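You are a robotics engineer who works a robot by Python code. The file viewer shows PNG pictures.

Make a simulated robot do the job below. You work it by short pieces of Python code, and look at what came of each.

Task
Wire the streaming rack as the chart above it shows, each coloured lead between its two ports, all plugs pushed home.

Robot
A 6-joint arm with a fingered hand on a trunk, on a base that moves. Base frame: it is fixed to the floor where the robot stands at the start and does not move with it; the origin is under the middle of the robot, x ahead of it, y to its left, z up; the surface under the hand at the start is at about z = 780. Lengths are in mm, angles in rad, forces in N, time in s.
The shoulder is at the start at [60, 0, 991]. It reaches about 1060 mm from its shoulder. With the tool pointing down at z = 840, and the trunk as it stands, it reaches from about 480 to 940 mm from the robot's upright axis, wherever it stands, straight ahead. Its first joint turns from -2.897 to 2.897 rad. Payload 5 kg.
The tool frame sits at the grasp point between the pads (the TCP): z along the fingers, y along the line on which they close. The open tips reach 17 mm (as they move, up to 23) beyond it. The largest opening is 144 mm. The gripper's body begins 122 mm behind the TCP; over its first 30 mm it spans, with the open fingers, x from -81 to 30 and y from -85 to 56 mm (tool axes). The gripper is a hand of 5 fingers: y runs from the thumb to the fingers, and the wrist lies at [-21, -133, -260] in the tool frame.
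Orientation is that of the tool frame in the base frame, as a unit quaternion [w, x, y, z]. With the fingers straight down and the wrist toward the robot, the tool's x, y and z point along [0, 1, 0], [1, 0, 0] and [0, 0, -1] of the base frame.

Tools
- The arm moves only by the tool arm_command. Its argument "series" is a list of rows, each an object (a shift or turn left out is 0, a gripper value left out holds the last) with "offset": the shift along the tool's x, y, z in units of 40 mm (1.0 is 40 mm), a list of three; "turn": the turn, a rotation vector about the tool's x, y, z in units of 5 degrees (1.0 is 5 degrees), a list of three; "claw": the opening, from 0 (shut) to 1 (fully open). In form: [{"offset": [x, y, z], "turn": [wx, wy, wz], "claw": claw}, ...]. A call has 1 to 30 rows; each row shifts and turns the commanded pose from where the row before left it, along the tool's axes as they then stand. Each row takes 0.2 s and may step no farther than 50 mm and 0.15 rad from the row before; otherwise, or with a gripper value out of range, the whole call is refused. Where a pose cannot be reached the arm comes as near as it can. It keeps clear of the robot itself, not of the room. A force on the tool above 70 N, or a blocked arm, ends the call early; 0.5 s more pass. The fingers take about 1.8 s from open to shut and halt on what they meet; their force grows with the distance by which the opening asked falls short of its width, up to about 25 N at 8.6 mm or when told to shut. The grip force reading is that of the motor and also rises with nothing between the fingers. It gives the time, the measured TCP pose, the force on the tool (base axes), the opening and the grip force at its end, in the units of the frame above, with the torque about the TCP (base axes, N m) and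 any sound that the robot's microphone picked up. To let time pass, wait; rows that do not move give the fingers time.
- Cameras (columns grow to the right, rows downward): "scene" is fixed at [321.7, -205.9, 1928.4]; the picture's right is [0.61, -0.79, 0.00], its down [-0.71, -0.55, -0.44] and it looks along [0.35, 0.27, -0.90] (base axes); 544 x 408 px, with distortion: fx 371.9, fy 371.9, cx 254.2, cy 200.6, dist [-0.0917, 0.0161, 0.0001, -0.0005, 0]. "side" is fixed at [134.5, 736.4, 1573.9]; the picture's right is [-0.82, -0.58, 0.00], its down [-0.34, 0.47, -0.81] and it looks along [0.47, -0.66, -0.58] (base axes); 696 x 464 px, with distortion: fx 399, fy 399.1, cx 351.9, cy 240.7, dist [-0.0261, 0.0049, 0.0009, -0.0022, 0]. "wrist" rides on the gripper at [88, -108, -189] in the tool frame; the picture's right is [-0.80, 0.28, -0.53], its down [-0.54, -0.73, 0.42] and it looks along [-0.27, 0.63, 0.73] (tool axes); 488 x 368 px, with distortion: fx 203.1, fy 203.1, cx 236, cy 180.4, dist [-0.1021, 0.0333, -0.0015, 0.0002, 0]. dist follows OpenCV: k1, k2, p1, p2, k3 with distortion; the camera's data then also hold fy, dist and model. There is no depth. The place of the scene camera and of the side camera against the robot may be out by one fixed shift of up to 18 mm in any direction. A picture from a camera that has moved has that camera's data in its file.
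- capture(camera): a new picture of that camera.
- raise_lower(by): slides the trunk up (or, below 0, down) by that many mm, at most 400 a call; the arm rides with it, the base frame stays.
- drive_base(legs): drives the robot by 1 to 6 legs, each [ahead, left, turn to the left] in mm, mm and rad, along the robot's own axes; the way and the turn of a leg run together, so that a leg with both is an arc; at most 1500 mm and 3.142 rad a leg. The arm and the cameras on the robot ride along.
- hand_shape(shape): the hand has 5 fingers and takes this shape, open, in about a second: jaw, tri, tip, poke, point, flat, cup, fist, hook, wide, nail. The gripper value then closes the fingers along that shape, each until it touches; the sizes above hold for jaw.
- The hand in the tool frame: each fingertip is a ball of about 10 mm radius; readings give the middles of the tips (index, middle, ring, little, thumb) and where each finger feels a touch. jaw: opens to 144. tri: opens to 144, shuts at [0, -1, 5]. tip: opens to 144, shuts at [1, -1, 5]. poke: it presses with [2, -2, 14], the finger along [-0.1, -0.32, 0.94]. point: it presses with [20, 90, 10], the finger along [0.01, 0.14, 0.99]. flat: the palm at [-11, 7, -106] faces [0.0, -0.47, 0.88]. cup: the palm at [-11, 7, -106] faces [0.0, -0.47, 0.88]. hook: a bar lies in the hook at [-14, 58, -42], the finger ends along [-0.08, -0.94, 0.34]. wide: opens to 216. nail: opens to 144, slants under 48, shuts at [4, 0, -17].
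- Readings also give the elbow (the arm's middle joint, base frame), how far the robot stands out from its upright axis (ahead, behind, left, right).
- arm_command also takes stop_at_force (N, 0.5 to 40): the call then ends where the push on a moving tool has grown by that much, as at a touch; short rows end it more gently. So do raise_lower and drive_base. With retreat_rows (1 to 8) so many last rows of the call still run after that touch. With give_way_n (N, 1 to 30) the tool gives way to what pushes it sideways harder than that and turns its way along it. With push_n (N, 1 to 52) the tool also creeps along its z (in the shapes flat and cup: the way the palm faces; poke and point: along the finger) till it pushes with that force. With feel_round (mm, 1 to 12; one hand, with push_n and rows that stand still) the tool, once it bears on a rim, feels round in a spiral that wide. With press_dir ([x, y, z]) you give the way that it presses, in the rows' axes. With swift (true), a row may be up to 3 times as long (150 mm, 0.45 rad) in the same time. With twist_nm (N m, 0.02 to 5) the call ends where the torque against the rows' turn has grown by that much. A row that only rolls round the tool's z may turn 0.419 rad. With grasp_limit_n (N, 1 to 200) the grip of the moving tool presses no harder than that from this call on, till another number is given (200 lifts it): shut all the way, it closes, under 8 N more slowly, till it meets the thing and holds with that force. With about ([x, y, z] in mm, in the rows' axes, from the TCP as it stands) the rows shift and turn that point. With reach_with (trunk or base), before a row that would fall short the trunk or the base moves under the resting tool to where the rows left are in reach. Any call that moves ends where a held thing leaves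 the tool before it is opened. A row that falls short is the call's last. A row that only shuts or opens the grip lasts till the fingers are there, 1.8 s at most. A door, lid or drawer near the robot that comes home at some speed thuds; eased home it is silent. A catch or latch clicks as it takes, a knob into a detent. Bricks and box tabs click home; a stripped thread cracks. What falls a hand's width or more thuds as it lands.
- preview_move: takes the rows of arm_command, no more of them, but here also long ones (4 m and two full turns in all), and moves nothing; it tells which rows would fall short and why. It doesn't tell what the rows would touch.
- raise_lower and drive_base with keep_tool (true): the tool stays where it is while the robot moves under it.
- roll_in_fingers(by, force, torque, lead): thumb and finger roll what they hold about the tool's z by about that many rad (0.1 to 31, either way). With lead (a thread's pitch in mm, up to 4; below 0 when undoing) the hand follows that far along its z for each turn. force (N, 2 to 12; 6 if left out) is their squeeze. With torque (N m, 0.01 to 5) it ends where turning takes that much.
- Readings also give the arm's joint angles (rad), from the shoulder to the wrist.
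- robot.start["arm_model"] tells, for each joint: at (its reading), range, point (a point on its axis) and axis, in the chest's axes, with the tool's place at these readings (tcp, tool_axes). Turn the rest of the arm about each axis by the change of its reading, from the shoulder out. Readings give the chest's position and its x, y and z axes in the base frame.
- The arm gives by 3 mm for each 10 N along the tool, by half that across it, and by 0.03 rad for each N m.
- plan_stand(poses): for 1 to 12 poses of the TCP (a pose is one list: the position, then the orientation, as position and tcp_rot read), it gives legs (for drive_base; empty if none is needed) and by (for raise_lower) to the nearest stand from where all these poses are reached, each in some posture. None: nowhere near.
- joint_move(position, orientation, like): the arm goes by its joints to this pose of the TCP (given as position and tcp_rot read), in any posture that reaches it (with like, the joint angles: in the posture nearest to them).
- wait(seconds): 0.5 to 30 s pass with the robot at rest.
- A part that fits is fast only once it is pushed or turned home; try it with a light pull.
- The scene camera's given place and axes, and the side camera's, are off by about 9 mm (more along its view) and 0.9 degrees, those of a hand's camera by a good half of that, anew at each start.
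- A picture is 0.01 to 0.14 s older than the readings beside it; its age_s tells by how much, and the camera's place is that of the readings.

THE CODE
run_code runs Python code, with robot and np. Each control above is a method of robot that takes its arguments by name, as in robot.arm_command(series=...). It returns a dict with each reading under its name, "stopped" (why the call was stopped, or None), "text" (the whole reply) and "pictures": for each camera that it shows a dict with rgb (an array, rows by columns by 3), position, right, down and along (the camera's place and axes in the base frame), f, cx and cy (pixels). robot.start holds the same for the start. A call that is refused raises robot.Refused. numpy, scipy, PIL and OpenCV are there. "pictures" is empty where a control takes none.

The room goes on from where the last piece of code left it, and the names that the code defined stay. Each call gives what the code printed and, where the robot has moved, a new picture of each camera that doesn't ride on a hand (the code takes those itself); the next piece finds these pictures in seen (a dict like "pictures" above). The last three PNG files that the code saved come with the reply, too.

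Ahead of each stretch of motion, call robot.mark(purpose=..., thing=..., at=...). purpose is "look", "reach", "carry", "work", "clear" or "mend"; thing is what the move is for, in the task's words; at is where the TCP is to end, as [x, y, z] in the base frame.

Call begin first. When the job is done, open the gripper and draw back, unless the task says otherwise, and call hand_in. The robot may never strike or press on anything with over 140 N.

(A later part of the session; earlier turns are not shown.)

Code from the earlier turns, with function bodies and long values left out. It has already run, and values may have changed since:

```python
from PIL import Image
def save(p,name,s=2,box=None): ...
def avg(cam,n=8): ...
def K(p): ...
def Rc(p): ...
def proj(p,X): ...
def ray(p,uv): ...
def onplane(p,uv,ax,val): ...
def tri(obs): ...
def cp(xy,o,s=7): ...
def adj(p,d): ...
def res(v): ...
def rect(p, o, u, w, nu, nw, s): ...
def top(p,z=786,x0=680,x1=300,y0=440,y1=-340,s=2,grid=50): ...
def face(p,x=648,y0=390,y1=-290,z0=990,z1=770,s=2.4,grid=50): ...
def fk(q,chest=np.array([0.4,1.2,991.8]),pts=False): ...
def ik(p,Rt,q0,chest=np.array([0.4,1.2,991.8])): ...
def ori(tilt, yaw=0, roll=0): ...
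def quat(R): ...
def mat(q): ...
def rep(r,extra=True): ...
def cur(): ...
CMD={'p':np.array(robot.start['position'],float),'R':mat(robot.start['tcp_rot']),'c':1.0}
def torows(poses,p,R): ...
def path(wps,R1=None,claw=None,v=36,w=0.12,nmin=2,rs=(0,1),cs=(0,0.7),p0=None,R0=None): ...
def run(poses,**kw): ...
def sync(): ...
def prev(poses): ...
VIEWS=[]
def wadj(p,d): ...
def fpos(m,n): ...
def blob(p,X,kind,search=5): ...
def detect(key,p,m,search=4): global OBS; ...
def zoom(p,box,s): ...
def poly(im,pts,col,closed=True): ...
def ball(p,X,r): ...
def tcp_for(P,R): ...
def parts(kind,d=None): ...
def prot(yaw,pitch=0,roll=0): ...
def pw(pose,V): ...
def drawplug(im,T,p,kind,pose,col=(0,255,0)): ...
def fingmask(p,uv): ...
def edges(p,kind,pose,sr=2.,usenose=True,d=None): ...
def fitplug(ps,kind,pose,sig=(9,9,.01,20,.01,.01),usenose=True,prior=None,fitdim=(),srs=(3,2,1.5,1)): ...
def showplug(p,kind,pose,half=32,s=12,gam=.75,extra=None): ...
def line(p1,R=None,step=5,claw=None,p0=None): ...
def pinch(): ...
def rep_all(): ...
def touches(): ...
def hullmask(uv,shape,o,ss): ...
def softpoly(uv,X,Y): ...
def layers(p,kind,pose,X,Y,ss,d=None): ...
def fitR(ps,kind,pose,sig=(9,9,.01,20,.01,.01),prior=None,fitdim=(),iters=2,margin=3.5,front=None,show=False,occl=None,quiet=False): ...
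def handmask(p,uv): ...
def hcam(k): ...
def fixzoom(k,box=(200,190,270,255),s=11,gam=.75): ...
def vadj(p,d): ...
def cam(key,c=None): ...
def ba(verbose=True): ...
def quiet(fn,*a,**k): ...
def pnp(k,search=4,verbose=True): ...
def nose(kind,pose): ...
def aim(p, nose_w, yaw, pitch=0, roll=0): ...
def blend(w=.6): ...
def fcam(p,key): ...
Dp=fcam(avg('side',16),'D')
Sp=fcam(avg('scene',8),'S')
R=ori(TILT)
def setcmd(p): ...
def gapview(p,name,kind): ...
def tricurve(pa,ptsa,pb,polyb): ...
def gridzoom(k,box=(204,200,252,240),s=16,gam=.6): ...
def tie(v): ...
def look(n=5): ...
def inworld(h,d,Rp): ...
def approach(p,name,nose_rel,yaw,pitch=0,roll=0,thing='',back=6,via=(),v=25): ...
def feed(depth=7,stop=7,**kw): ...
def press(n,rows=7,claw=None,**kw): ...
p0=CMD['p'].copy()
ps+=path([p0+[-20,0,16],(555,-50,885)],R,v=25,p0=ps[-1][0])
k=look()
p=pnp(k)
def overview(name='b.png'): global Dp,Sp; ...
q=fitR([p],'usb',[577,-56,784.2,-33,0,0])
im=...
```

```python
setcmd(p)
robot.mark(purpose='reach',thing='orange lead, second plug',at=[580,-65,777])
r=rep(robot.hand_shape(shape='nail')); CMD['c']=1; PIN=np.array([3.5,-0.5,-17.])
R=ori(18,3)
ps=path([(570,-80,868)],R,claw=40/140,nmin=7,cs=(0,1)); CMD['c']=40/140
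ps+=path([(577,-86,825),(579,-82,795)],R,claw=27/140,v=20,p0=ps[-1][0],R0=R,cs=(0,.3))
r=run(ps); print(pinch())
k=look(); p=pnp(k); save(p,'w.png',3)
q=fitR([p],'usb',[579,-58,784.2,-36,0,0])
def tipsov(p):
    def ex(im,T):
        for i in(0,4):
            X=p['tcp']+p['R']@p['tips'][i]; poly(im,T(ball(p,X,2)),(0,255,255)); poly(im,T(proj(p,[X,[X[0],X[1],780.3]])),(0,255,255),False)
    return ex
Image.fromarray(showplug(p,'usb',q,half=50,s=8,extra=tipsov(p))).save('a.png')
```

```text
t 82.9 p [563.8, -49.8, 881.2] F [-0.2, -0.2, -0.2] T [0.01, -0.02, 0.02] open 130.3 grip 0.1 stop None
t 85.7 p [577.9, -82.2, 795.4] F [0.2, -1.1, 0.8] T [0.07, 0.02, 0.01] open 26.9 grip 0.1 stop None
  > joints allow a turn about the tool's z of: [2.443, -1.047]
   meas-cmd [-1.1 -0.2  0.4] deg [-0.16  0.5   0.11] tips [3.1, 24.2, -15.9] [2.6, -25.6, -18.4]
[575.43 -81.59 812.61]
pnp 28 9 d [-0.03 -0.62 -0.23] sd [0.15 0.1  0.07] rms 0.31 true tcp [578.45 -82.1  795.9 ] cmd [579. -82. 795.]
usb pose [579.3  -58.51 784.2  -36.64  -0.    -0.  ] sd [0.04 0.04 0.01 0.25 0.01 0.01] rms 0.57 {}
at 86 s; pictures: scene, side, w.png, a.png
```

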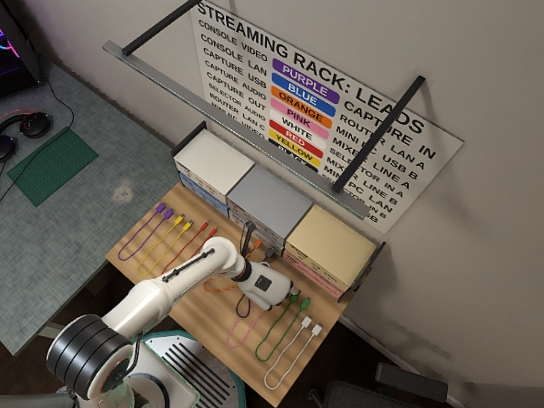

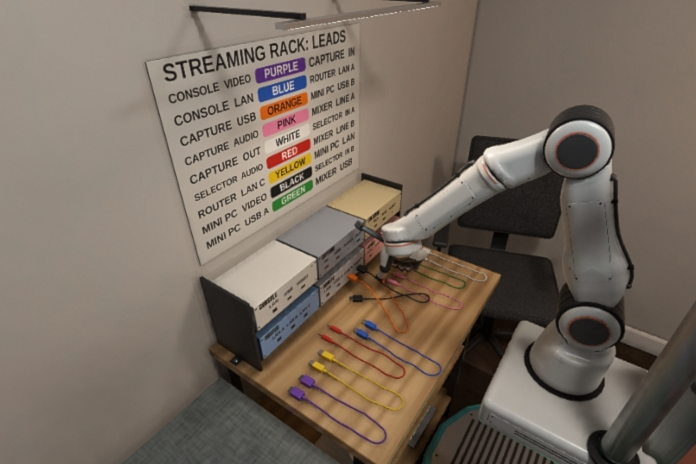

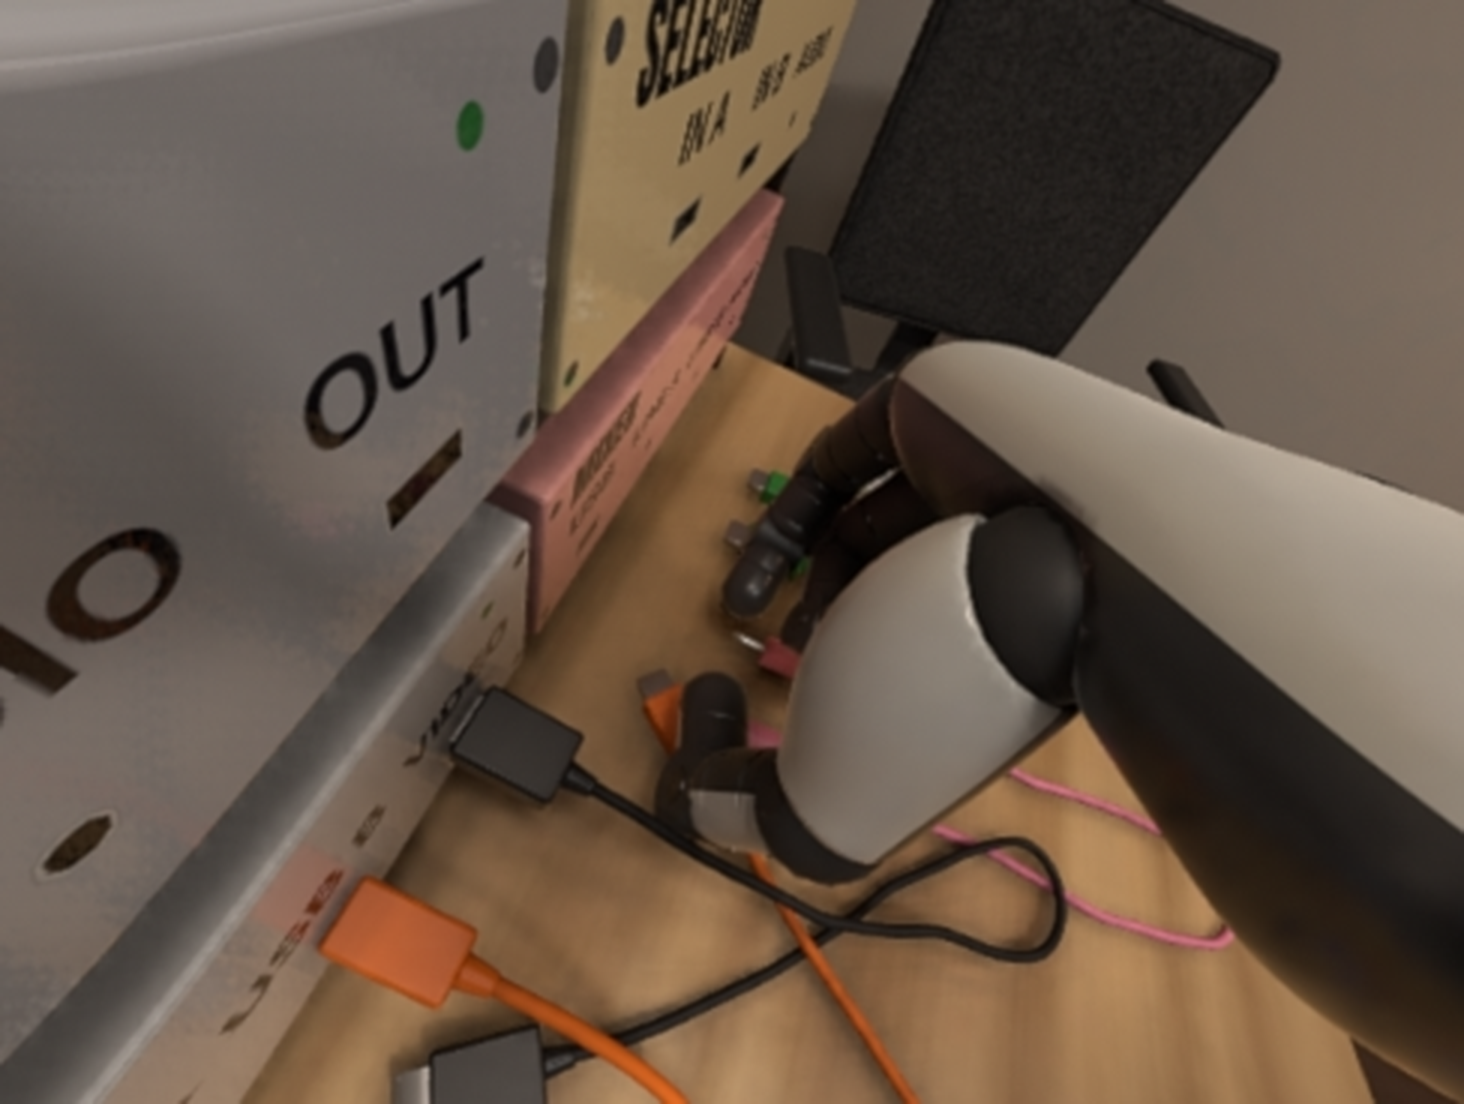

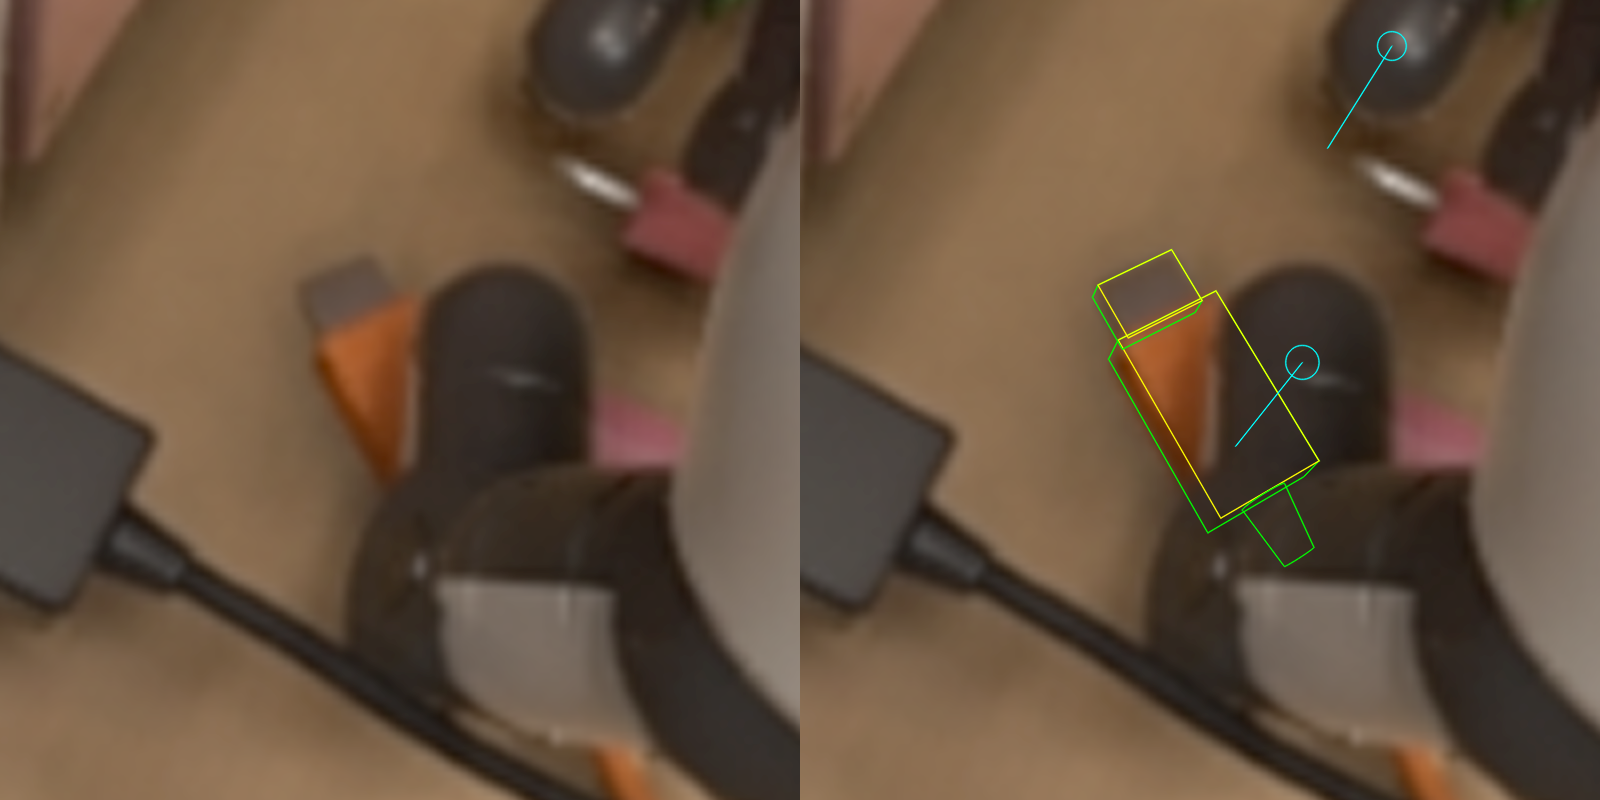

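```python
setcmd(p)
run(path([(581,-66,790),(581,-61.5,786)],R,v=12))
blend(); r=run(line((581,-61.5,777),R,step=2),stop_at_force=3); touches()
k=look(); p=pnp(k)
Image.fromarray(showplug(p,'usb',q,half=50,s=8,extra=tipsov(p))).save('a.png')
```

```text
t 86.7 p [581.4, -62.5, 786.1] F [0.5, -1.5, 0.1] T [0.07, 0.01, 0.02] open 27.0 grip 0.1 stop None
  > joints allow a turn about the tool's z of: [2.443, -1.047]
   meas-cmd [ 0.4 -1.   0.1] deg [-0.23 -0.31 -0.02] tips [3.1, 24.2, -15.9] [2.6, -25.6, -18.4]
t 87.8 p [582.7, -61.1, 784.6] F [-0.5, -1.7, 1.6] T [0.08, 0.01, 0.02] open 28.0 grip 0.0 stop stopped in row 3: the force on the tool changed by as much as was asked; the commanded pose now lies on the row's line, as far along as the tool got
  > touch: [-, -, -, -, [-1.8, -16.7, -5.8]]
  > joints allow a turn about the tool's z of: [2.443, -1.047]
  > stopped in row 3: the force on the tool changed by as much as was asked; the commanded pose now lies on the row's line, as far along as the tool got
   meas-cmd [1.7 0.4 7.6] deg [-0.14 -0.31  0.11] tips [3.1, 24.2, -15.9] [2.6, -25.6, -18.4]
touch world [None, None, None, None, [578.3, -44.6, 789.5]]
pnp 29 9 d [-1.04 -0.11  0.52] sd [0.14 0.08 0.07] rms 0.25 true tcp [581.42 -61.76 784.79] cmd [581.  -61.5 777. ]
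at 88 s; pictures: scene, side, a.png
```

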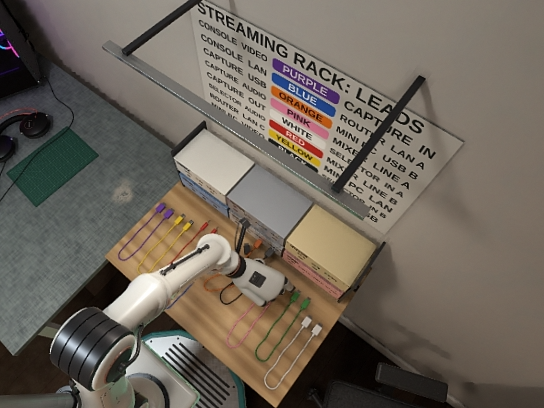

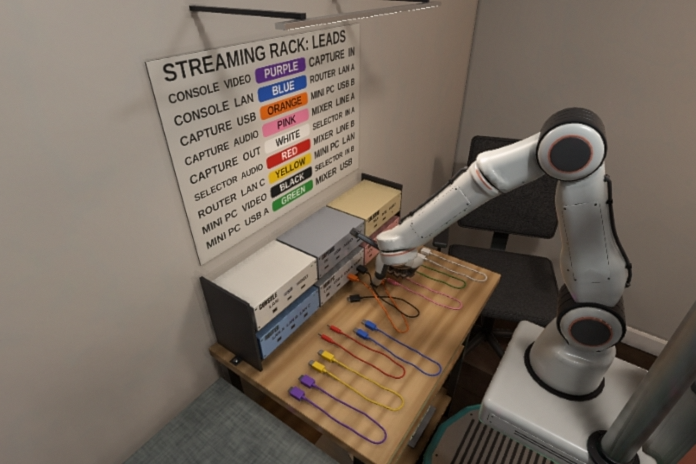

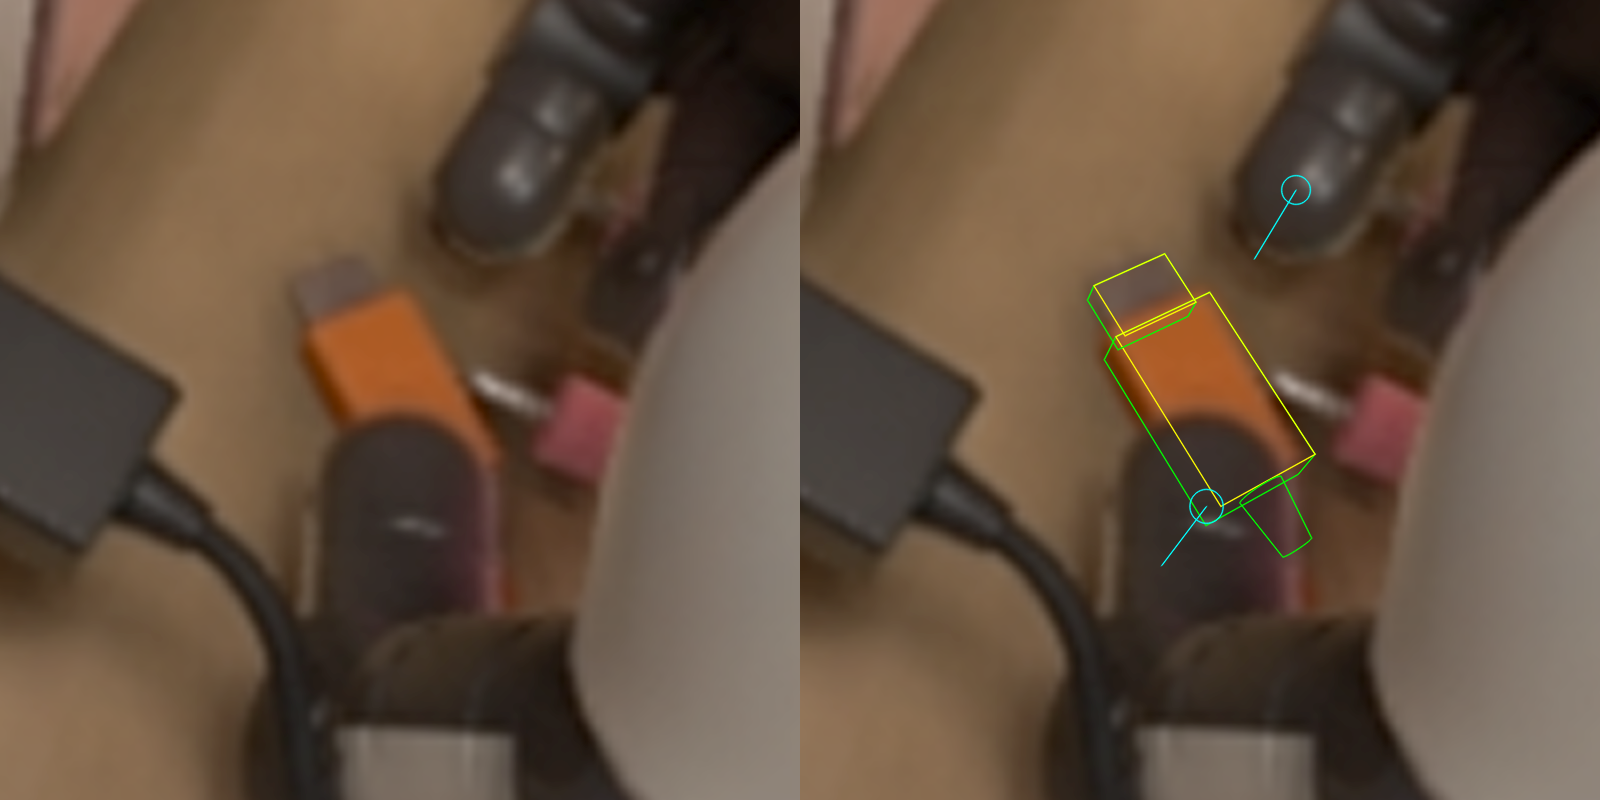

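```python
setcmd(p); tg=np.array([582.3,-59.8,785.3])
r=run([(tg,R,32/140),(tg,R,32/140)]+line((582.3,-59.8,777),R,step=2,p0=tg),stop_at_force=3); touches()
k=look(); p=pnp(k)
Image.fromarray(showplug(p,'usb',q,half=50,s=8,extra=tipsov(p))).save('a.png')
```

```text
t 89.7 p [583.7, -60.1, 776.6] F [0.1, -1.0, 1.1] T [0.07, 0.03, 0.0] open 34.0 grip 0.0 stop None
  > joints allow a turn about the tool's z of: [2.443, -1.047]
   meas-cmd [ 1.4 -0.3 -0.4] deg [ 0.15  0.28 -0.31] tips [3.4, 26.8, -16.0] [3.7, -27.8, -18.4]
pnp 30 7 d [-0.6   1.01 -1.17] sd [0.26 0.07 0.09] rms 0.21 true tcp [583.03 -59.1  776.36] cmd [582.3 -59.8 777. ]
at 90 s; pictures: scene, side, a.png
```

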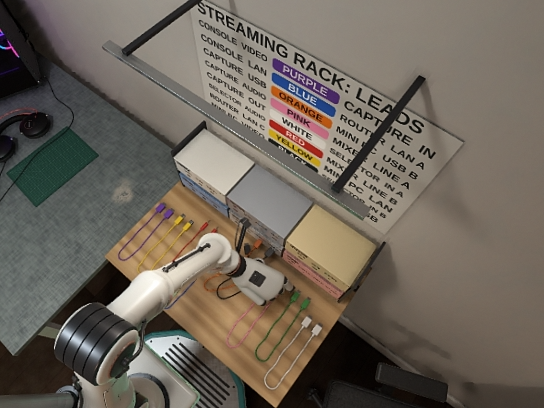

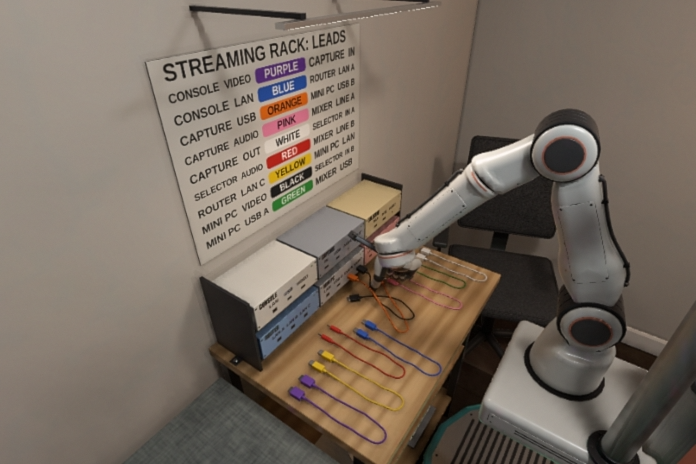

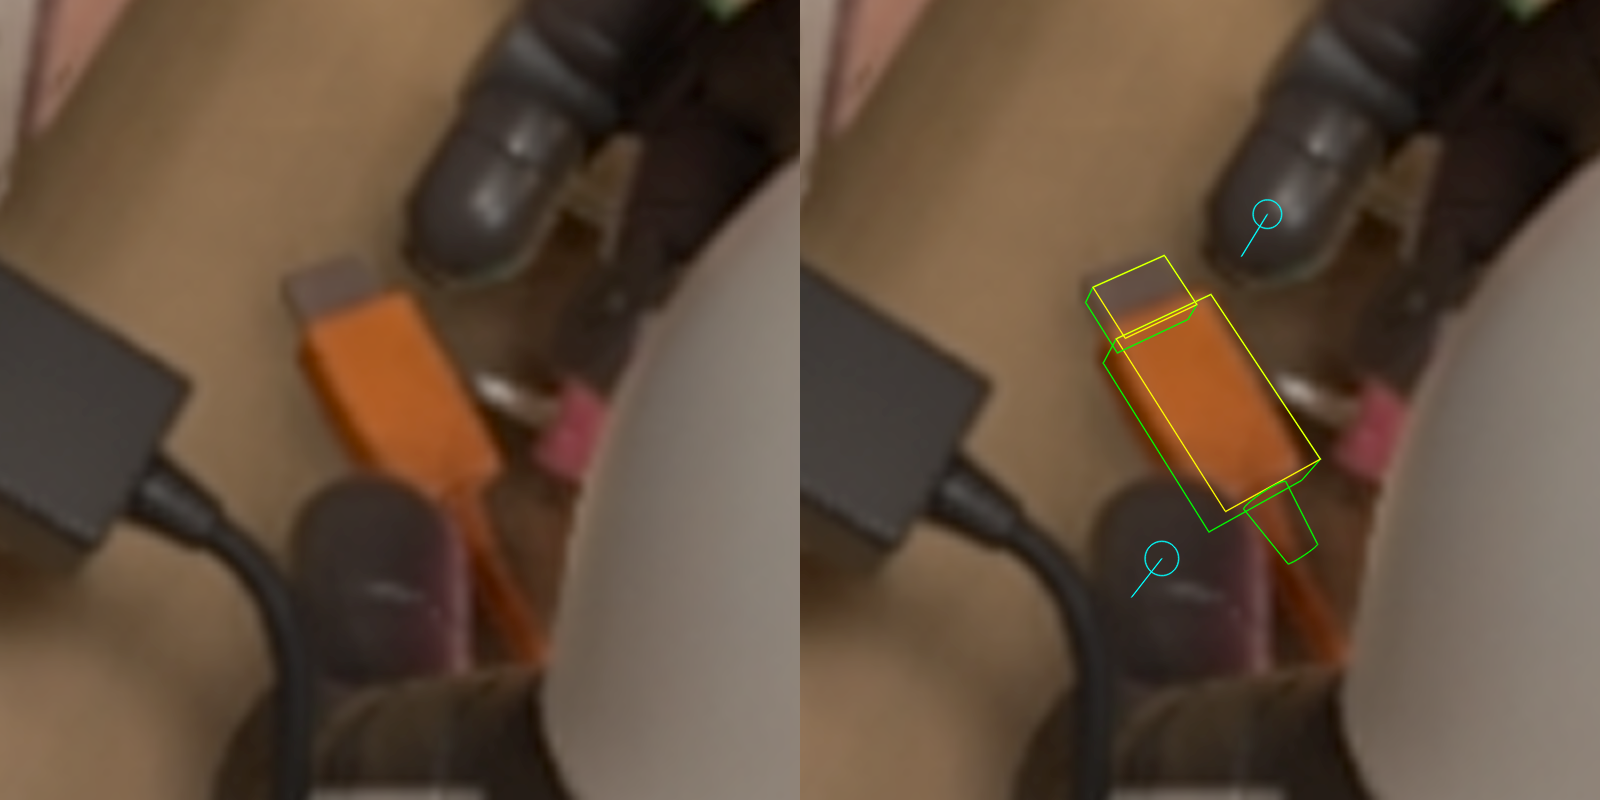

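```python
setcmd(p); p0=CMD['p'].copy()
r=run([(p0+[-.5,0,.3],R,24/140),(p0+[-1.5,0,.5],R,16/140),(p0+[-2.5,0,.5],R,8/140),(p0+[-2.5,0,.5],R,0.),(p0+[-2.5,0,.5],R,0.)],grasp_limit_n=12); touches()
kA=look(); pA=pnp(kA)
qA=fitR([pA],'usb',[580,-59,784.2,-5,0,0])
Image.fromarray(showplug(pA,'usb',qA,half=40,s=10)).save('a.png')
```

```text
t 91.6 p [580.0, -58.9, 777.8] F [-0.9, -0.8, 3.8] T [-0.02, -0.01, -0.03] open 11.5 grip 11.8 stop None
  > mean force: [-0.78, -0.52, 3.09]
  > touch: [[1.1, 6.3, -10.1], -, -, -, [-3.2, -9.2, -8.0]]
  > joints allow a turn about the tool's z of: [2.443, -1.047]
   meas-cmd [-0.53  0.2   0.94] deg [-0.45 -0.09 -0.17] tips [5.0, 13.7, -17.0] [3.0, -18.4, -18.4]
touch world [[578.2, -65.2, 787.8], None, None, None, [574.0, -49.9, 784.3]]
pnp 31 8 d [-0.33 -0.29 -0.04] sd [0.24 0.07 0.09] rms 0.27 true tcp [580.09 -59.21 778.72] cmd [580.53 -59.1  776.86]
usb pose [582.4  -59.25 784.2   -2.    -0.    -0.  ] sd [0.04 0.05 0.01 0.26 0.01 0.01] rms 1.46 {}
at 92 s; pictures: scene, side, a.png
```

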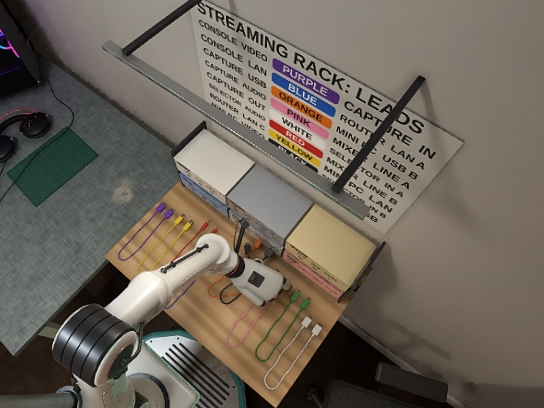

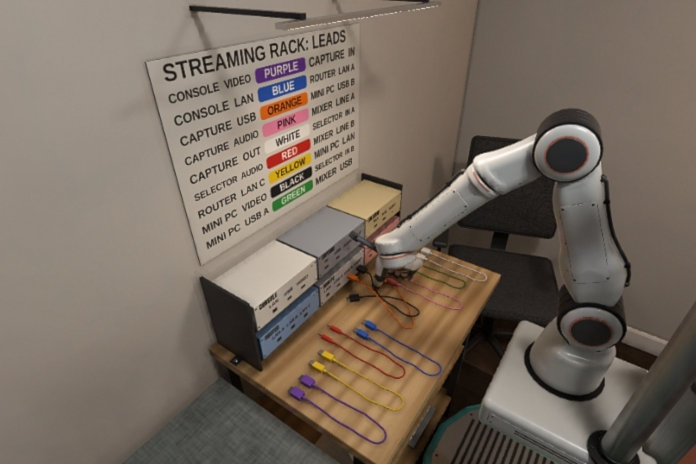

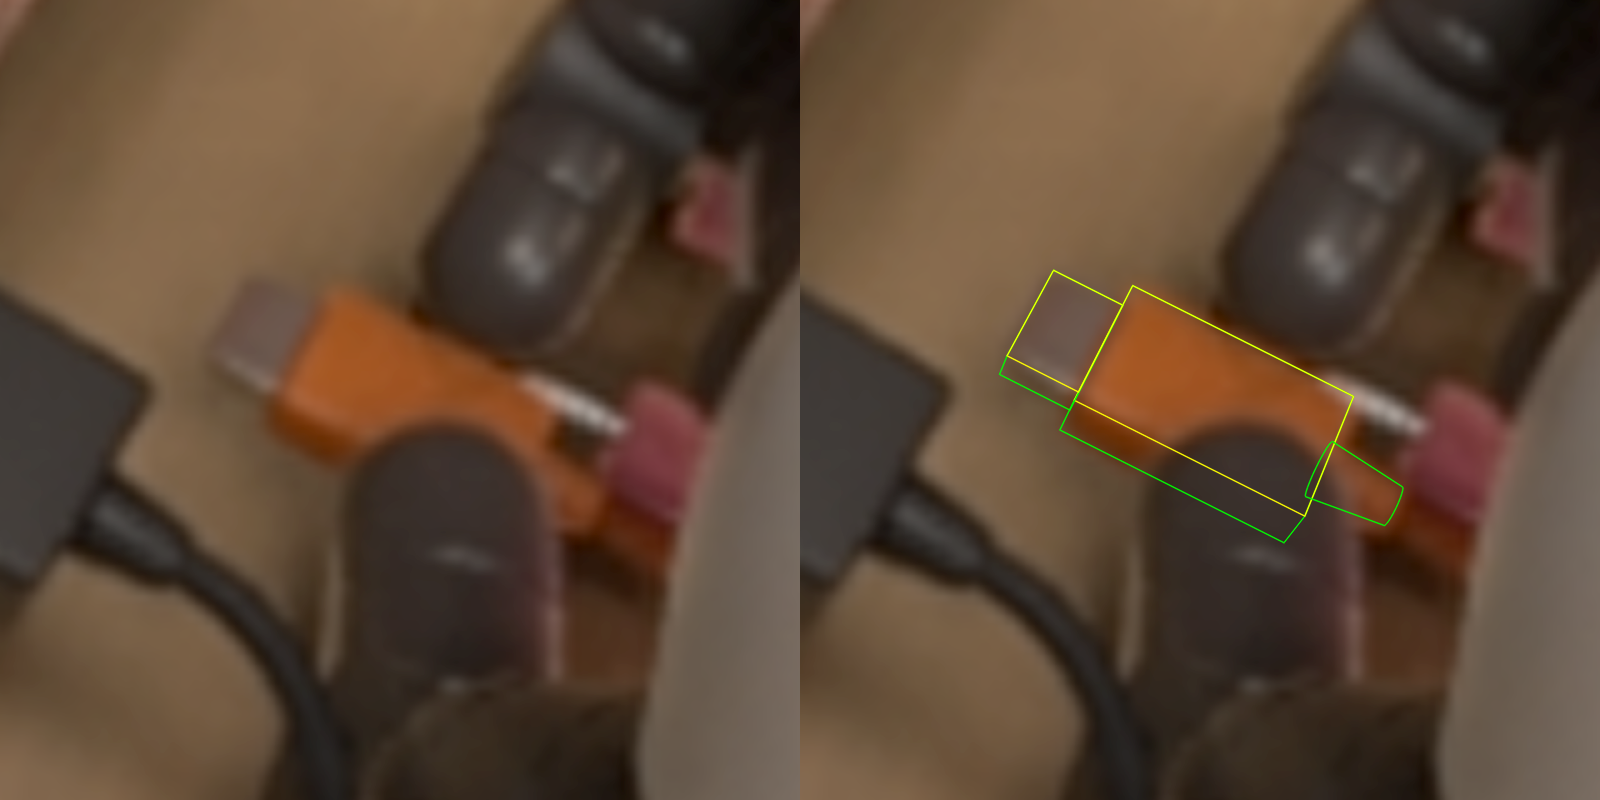

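```python
robot.mark(purpose='carry',thing='orange lead, second plug to CAPTURE USB',at=[605,81,924])
setcmd(pA); p0=CMD['p'].copy()
r=run(path([p0+[1,0,8],p0+[0,-4,25],(570,-70,830)],R,claw=0.,v=14)); touches()
k=look(); p=pnp(k); save(p,'w.png',3)
Image.fromarray(np.hstack([fixzoom(kA),fixzoom(k)])).save('a.png')
```

```text
t 93.1 p [570.6, -68.9, 827.7] F [1.1, 0.3, -0.5] T [0.0, 0.02, -0.03] open 9.1 grip 12.4 stop None
  > touch: [[0.4, 7.0, -7.5], -, -, -, [-3.8, -8.9, -7.2]]
  > joints allow a turn about the tool's z of: [2.443, -0.873]
   meas-cmd [ 0.6  1.1 -2.3] deg [-0.12  0.39 -0.12] tips [4.8, 13.2, -16.5] [3.5, -17.0, -17.1]
touch world [[569.1, -76.0, 835.0], None, None, None, [564.4, -60.3, 833.4]]
pnp 32 11 d [-0.61  0.14  0.93] sd [0.14 0.09 0.11] rms 0.22 true tcp [570.31 -69.54 828.37] cmd [570. -70. 830.]
at 93 s; pictures: scene, side, w.png, a.png
```

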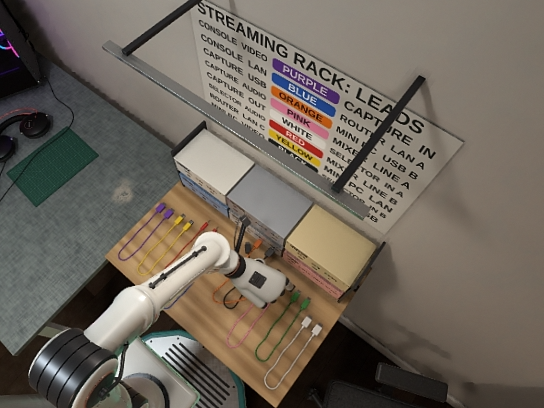

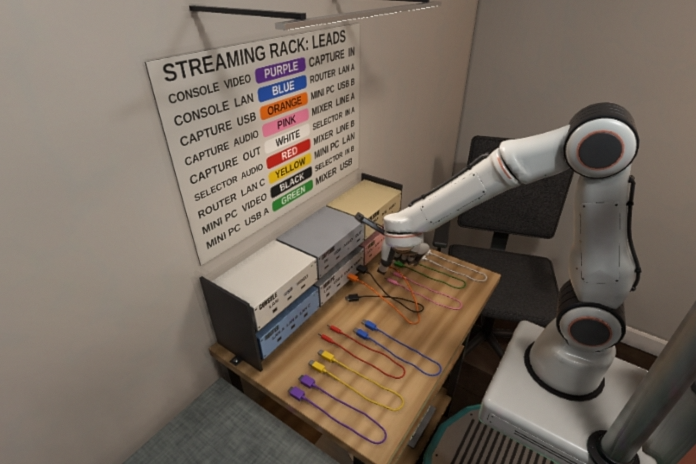

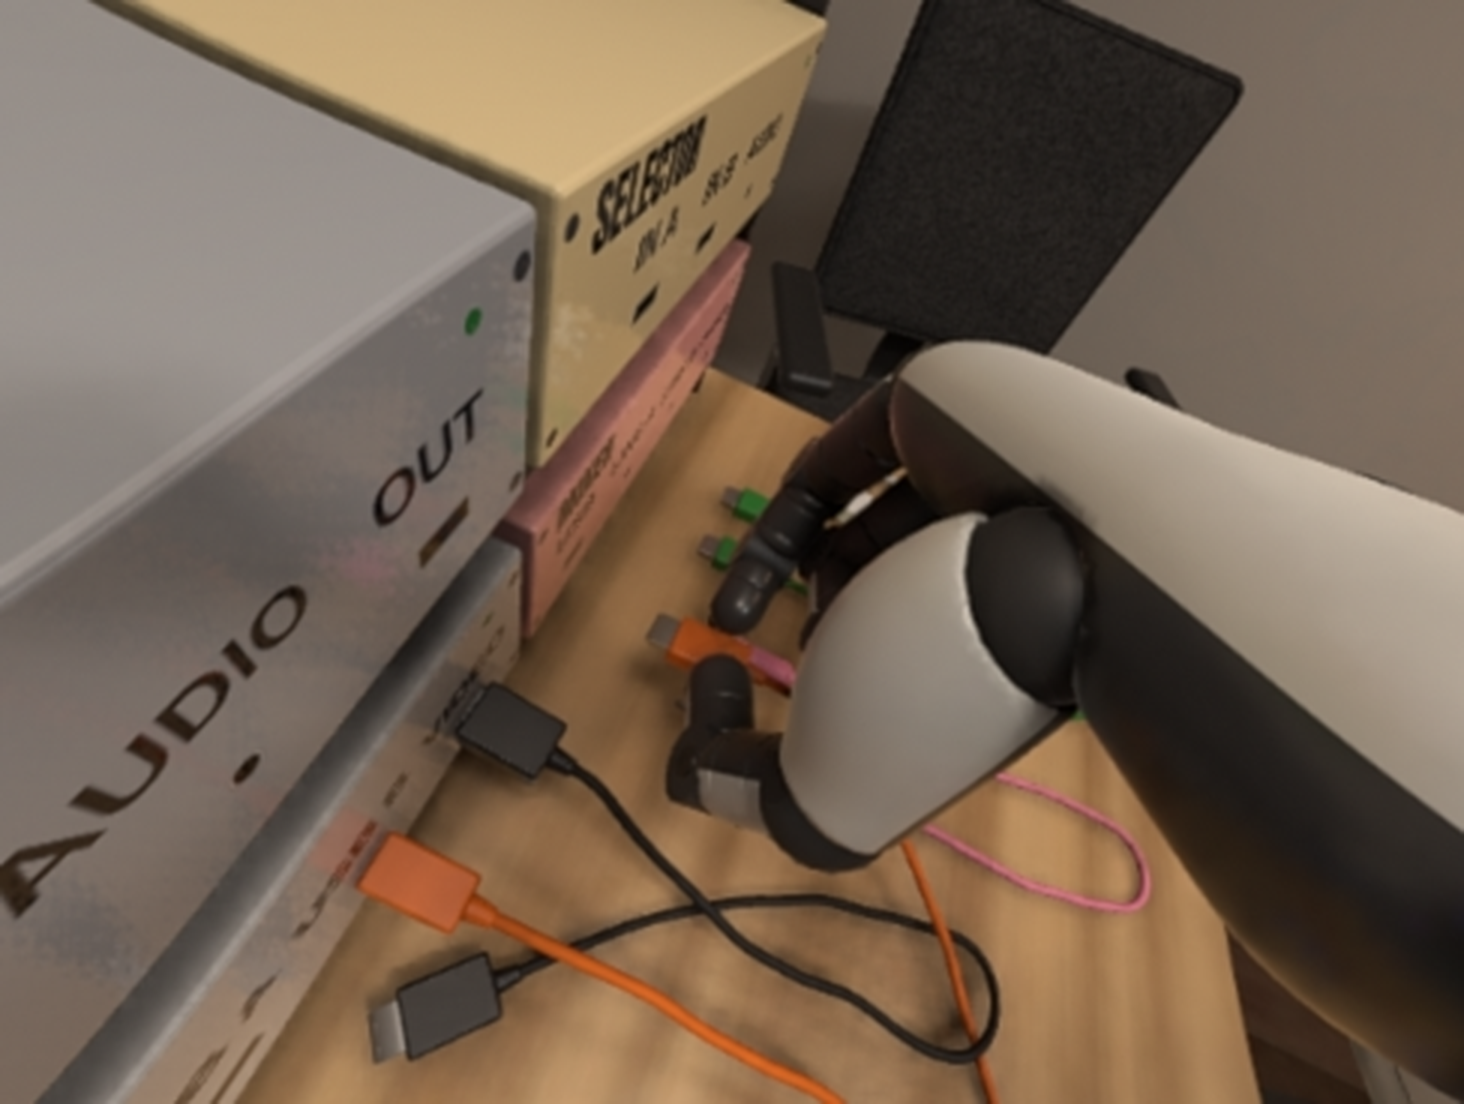

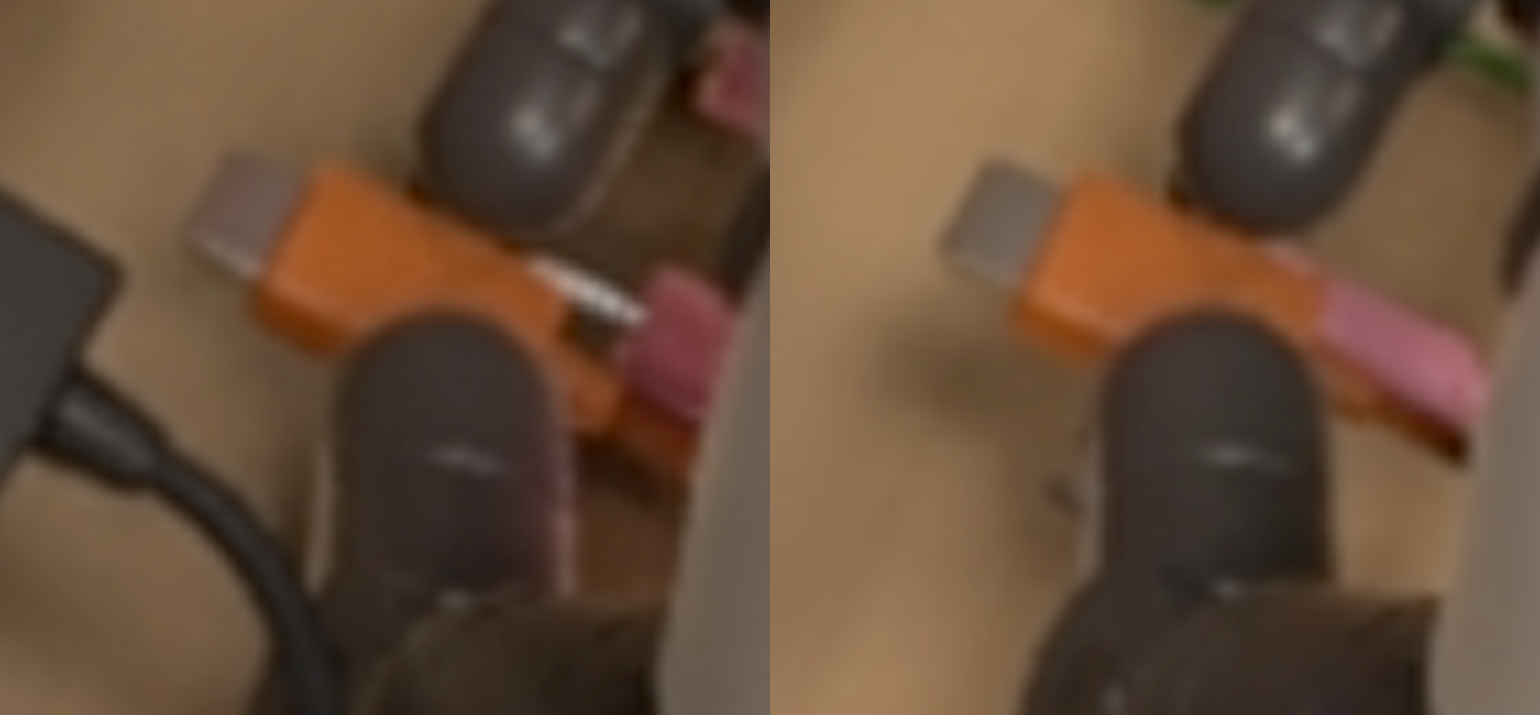

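```python
p32=p
setcmd(p); R=ori(18,3)
r=run(path([(560,-55,880),(550,10,918),(548,81,924)],R,claw=0.,v=32),grasp_limit_n=20); touches()
k=look(6); p=pnp(k); save(p,'w.png',3)
def inhand(p,kind,dz,x0=5,yaw0=0,y0=0):
    b=fitR([p],kind,[*(p['tcp']+[x0,y0,dz]),yaw0,0,0],sig=(5,5,.01,10,.01,.01)); print(' fixed z:',b[:3]-p['tcp'],'nose',nose(kind,b)-p['tcp'])
    b2=fitR([p],kind,b,sig=(5,5,.05,10,10,5)); print(' free tilt:',b2[:3]-p['tcp'],'nose',nose(kind,b2)-p['tcp'])
    Image.fromarray(np.vstack([showplug(p,kind,b,half=28,s=13),showplug(p,kind,b2,half=28,s=13)])).save('a.png'); return b,b2
print(qA[:3]-pA['tcp'])
b,b2=inhand(p,'usb',5.5,2.5)
```

```text
t 95.1 p [548.5, 82.0, 923.2] F [-0.6, 0.0, -1.2] T [-0.03, -0.04, 0.02] open 8.2 grip 20.2 stop None
  > touch: [[-1.5, 7.0, -7.4], -, -, -, [-2.5, -8.9, -7.8]]
  > joints allow a turn about the tool's z of: [2.094, -1.571]
   meas-cmd [ 0.5  1.  -0.8] deg [-0.23  0.28 -0.14] tips [4.8, 13.2, -16.5] [2.0, -17.5, -17.2]
touch world [[545.2, 74.8, 929.8], None, None, None, [543.3, 90.7, 929.8]]
pnp 33 14 d [ 0.16 -1.2   0.16] sd [0.07 0.07 0.16] rms 0.12 true tcp [548.22  80.96 923.18] cmd [548.  81. 924.]
[ 2.3  -0.04  5.48]
usb pose [550.72  81.95 928.68   1.99   0.     0.  ] sd [0.05 0.05 0.01 0.24 0.01 0.01] rms 1.25 {}
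 fixed z: [2.5  0.98 5.5 ] nose [24.48  1.75  5.5 ]
usb pose [550.71  82.   928.69   2.37   0.5    1.  ] sd [0.06 0.06 0.05 0.42 0.77 0.65] rms 1.22 {}
 free tilt: [2.49 1.03 5.52] nose [24.47  1.94  5.71]
at 95 s; pictures: scene, side, w.png, a.png
```

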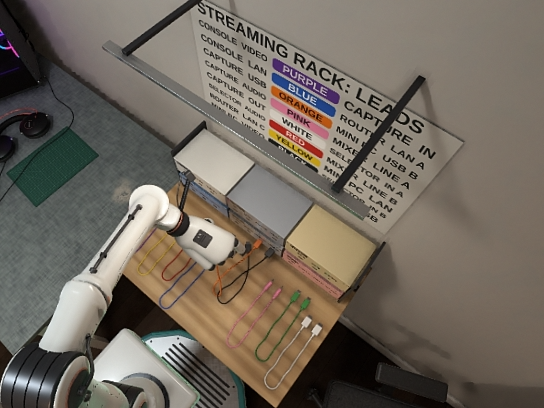

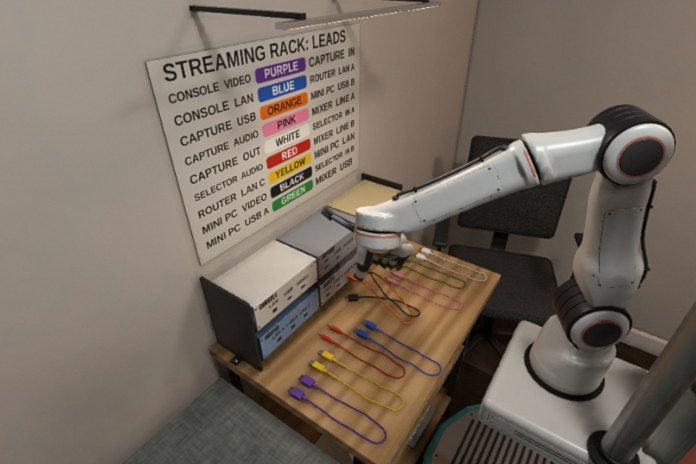

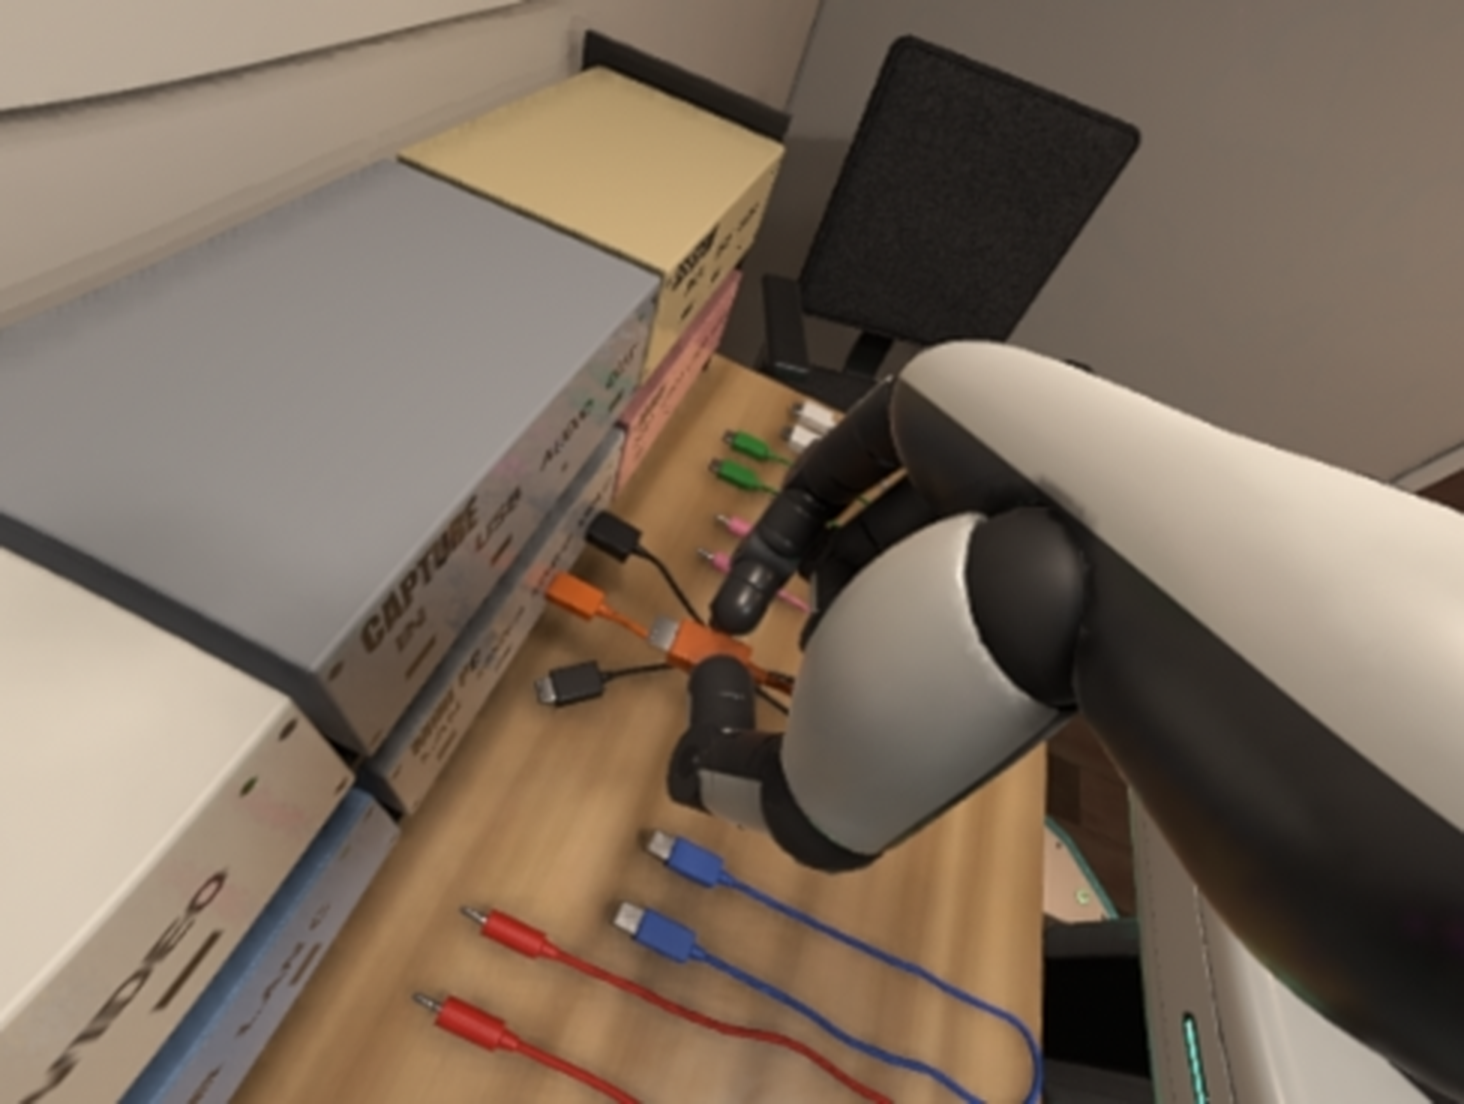

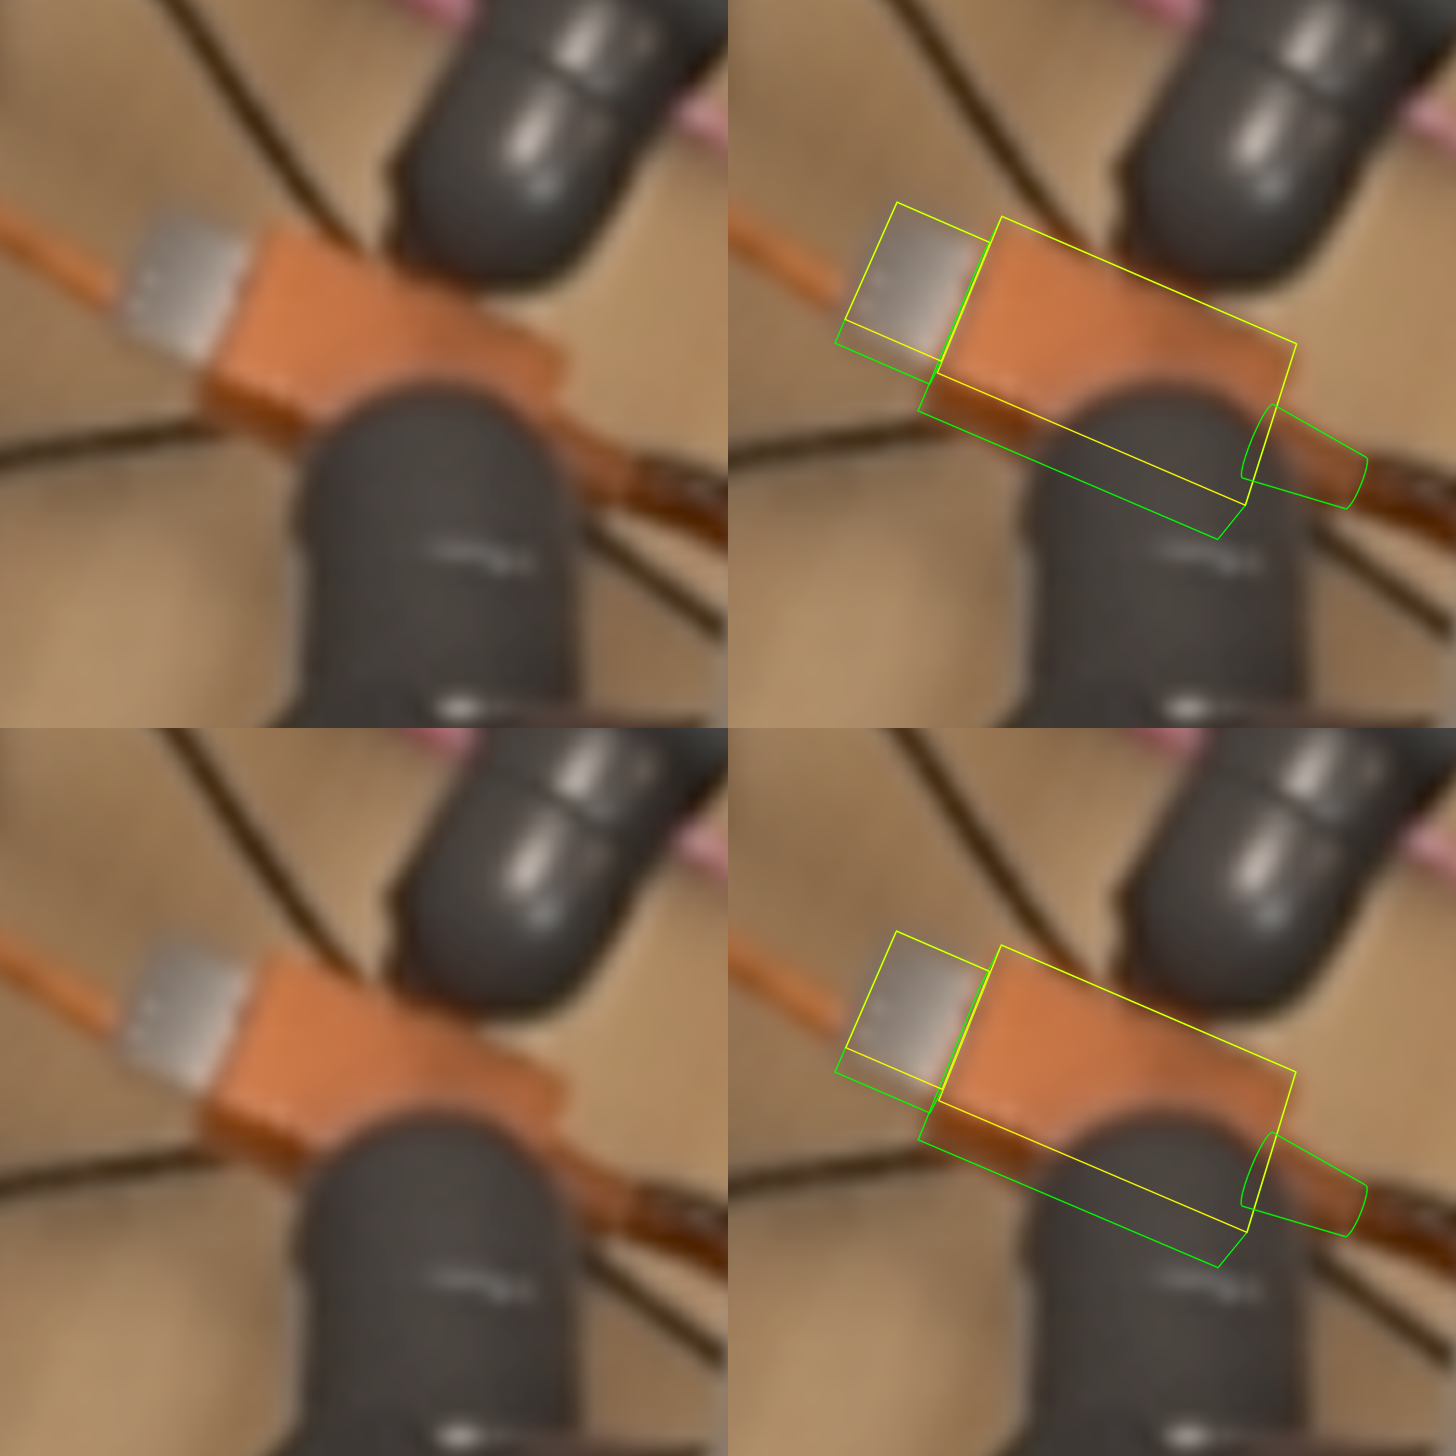

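```python
import inspect
overview()
save(VIEWS[33],'a.png',2)
print(p['tcp'],p['R'])
```

```text
[548.22  80.96 923.18] [[ 0.95  0.05  0.3 ]
 [ 0.05 -1.    0.01]
 [ 0.3   0.   -0.95]]
at 95 s; pictures: b.png, a.png
```

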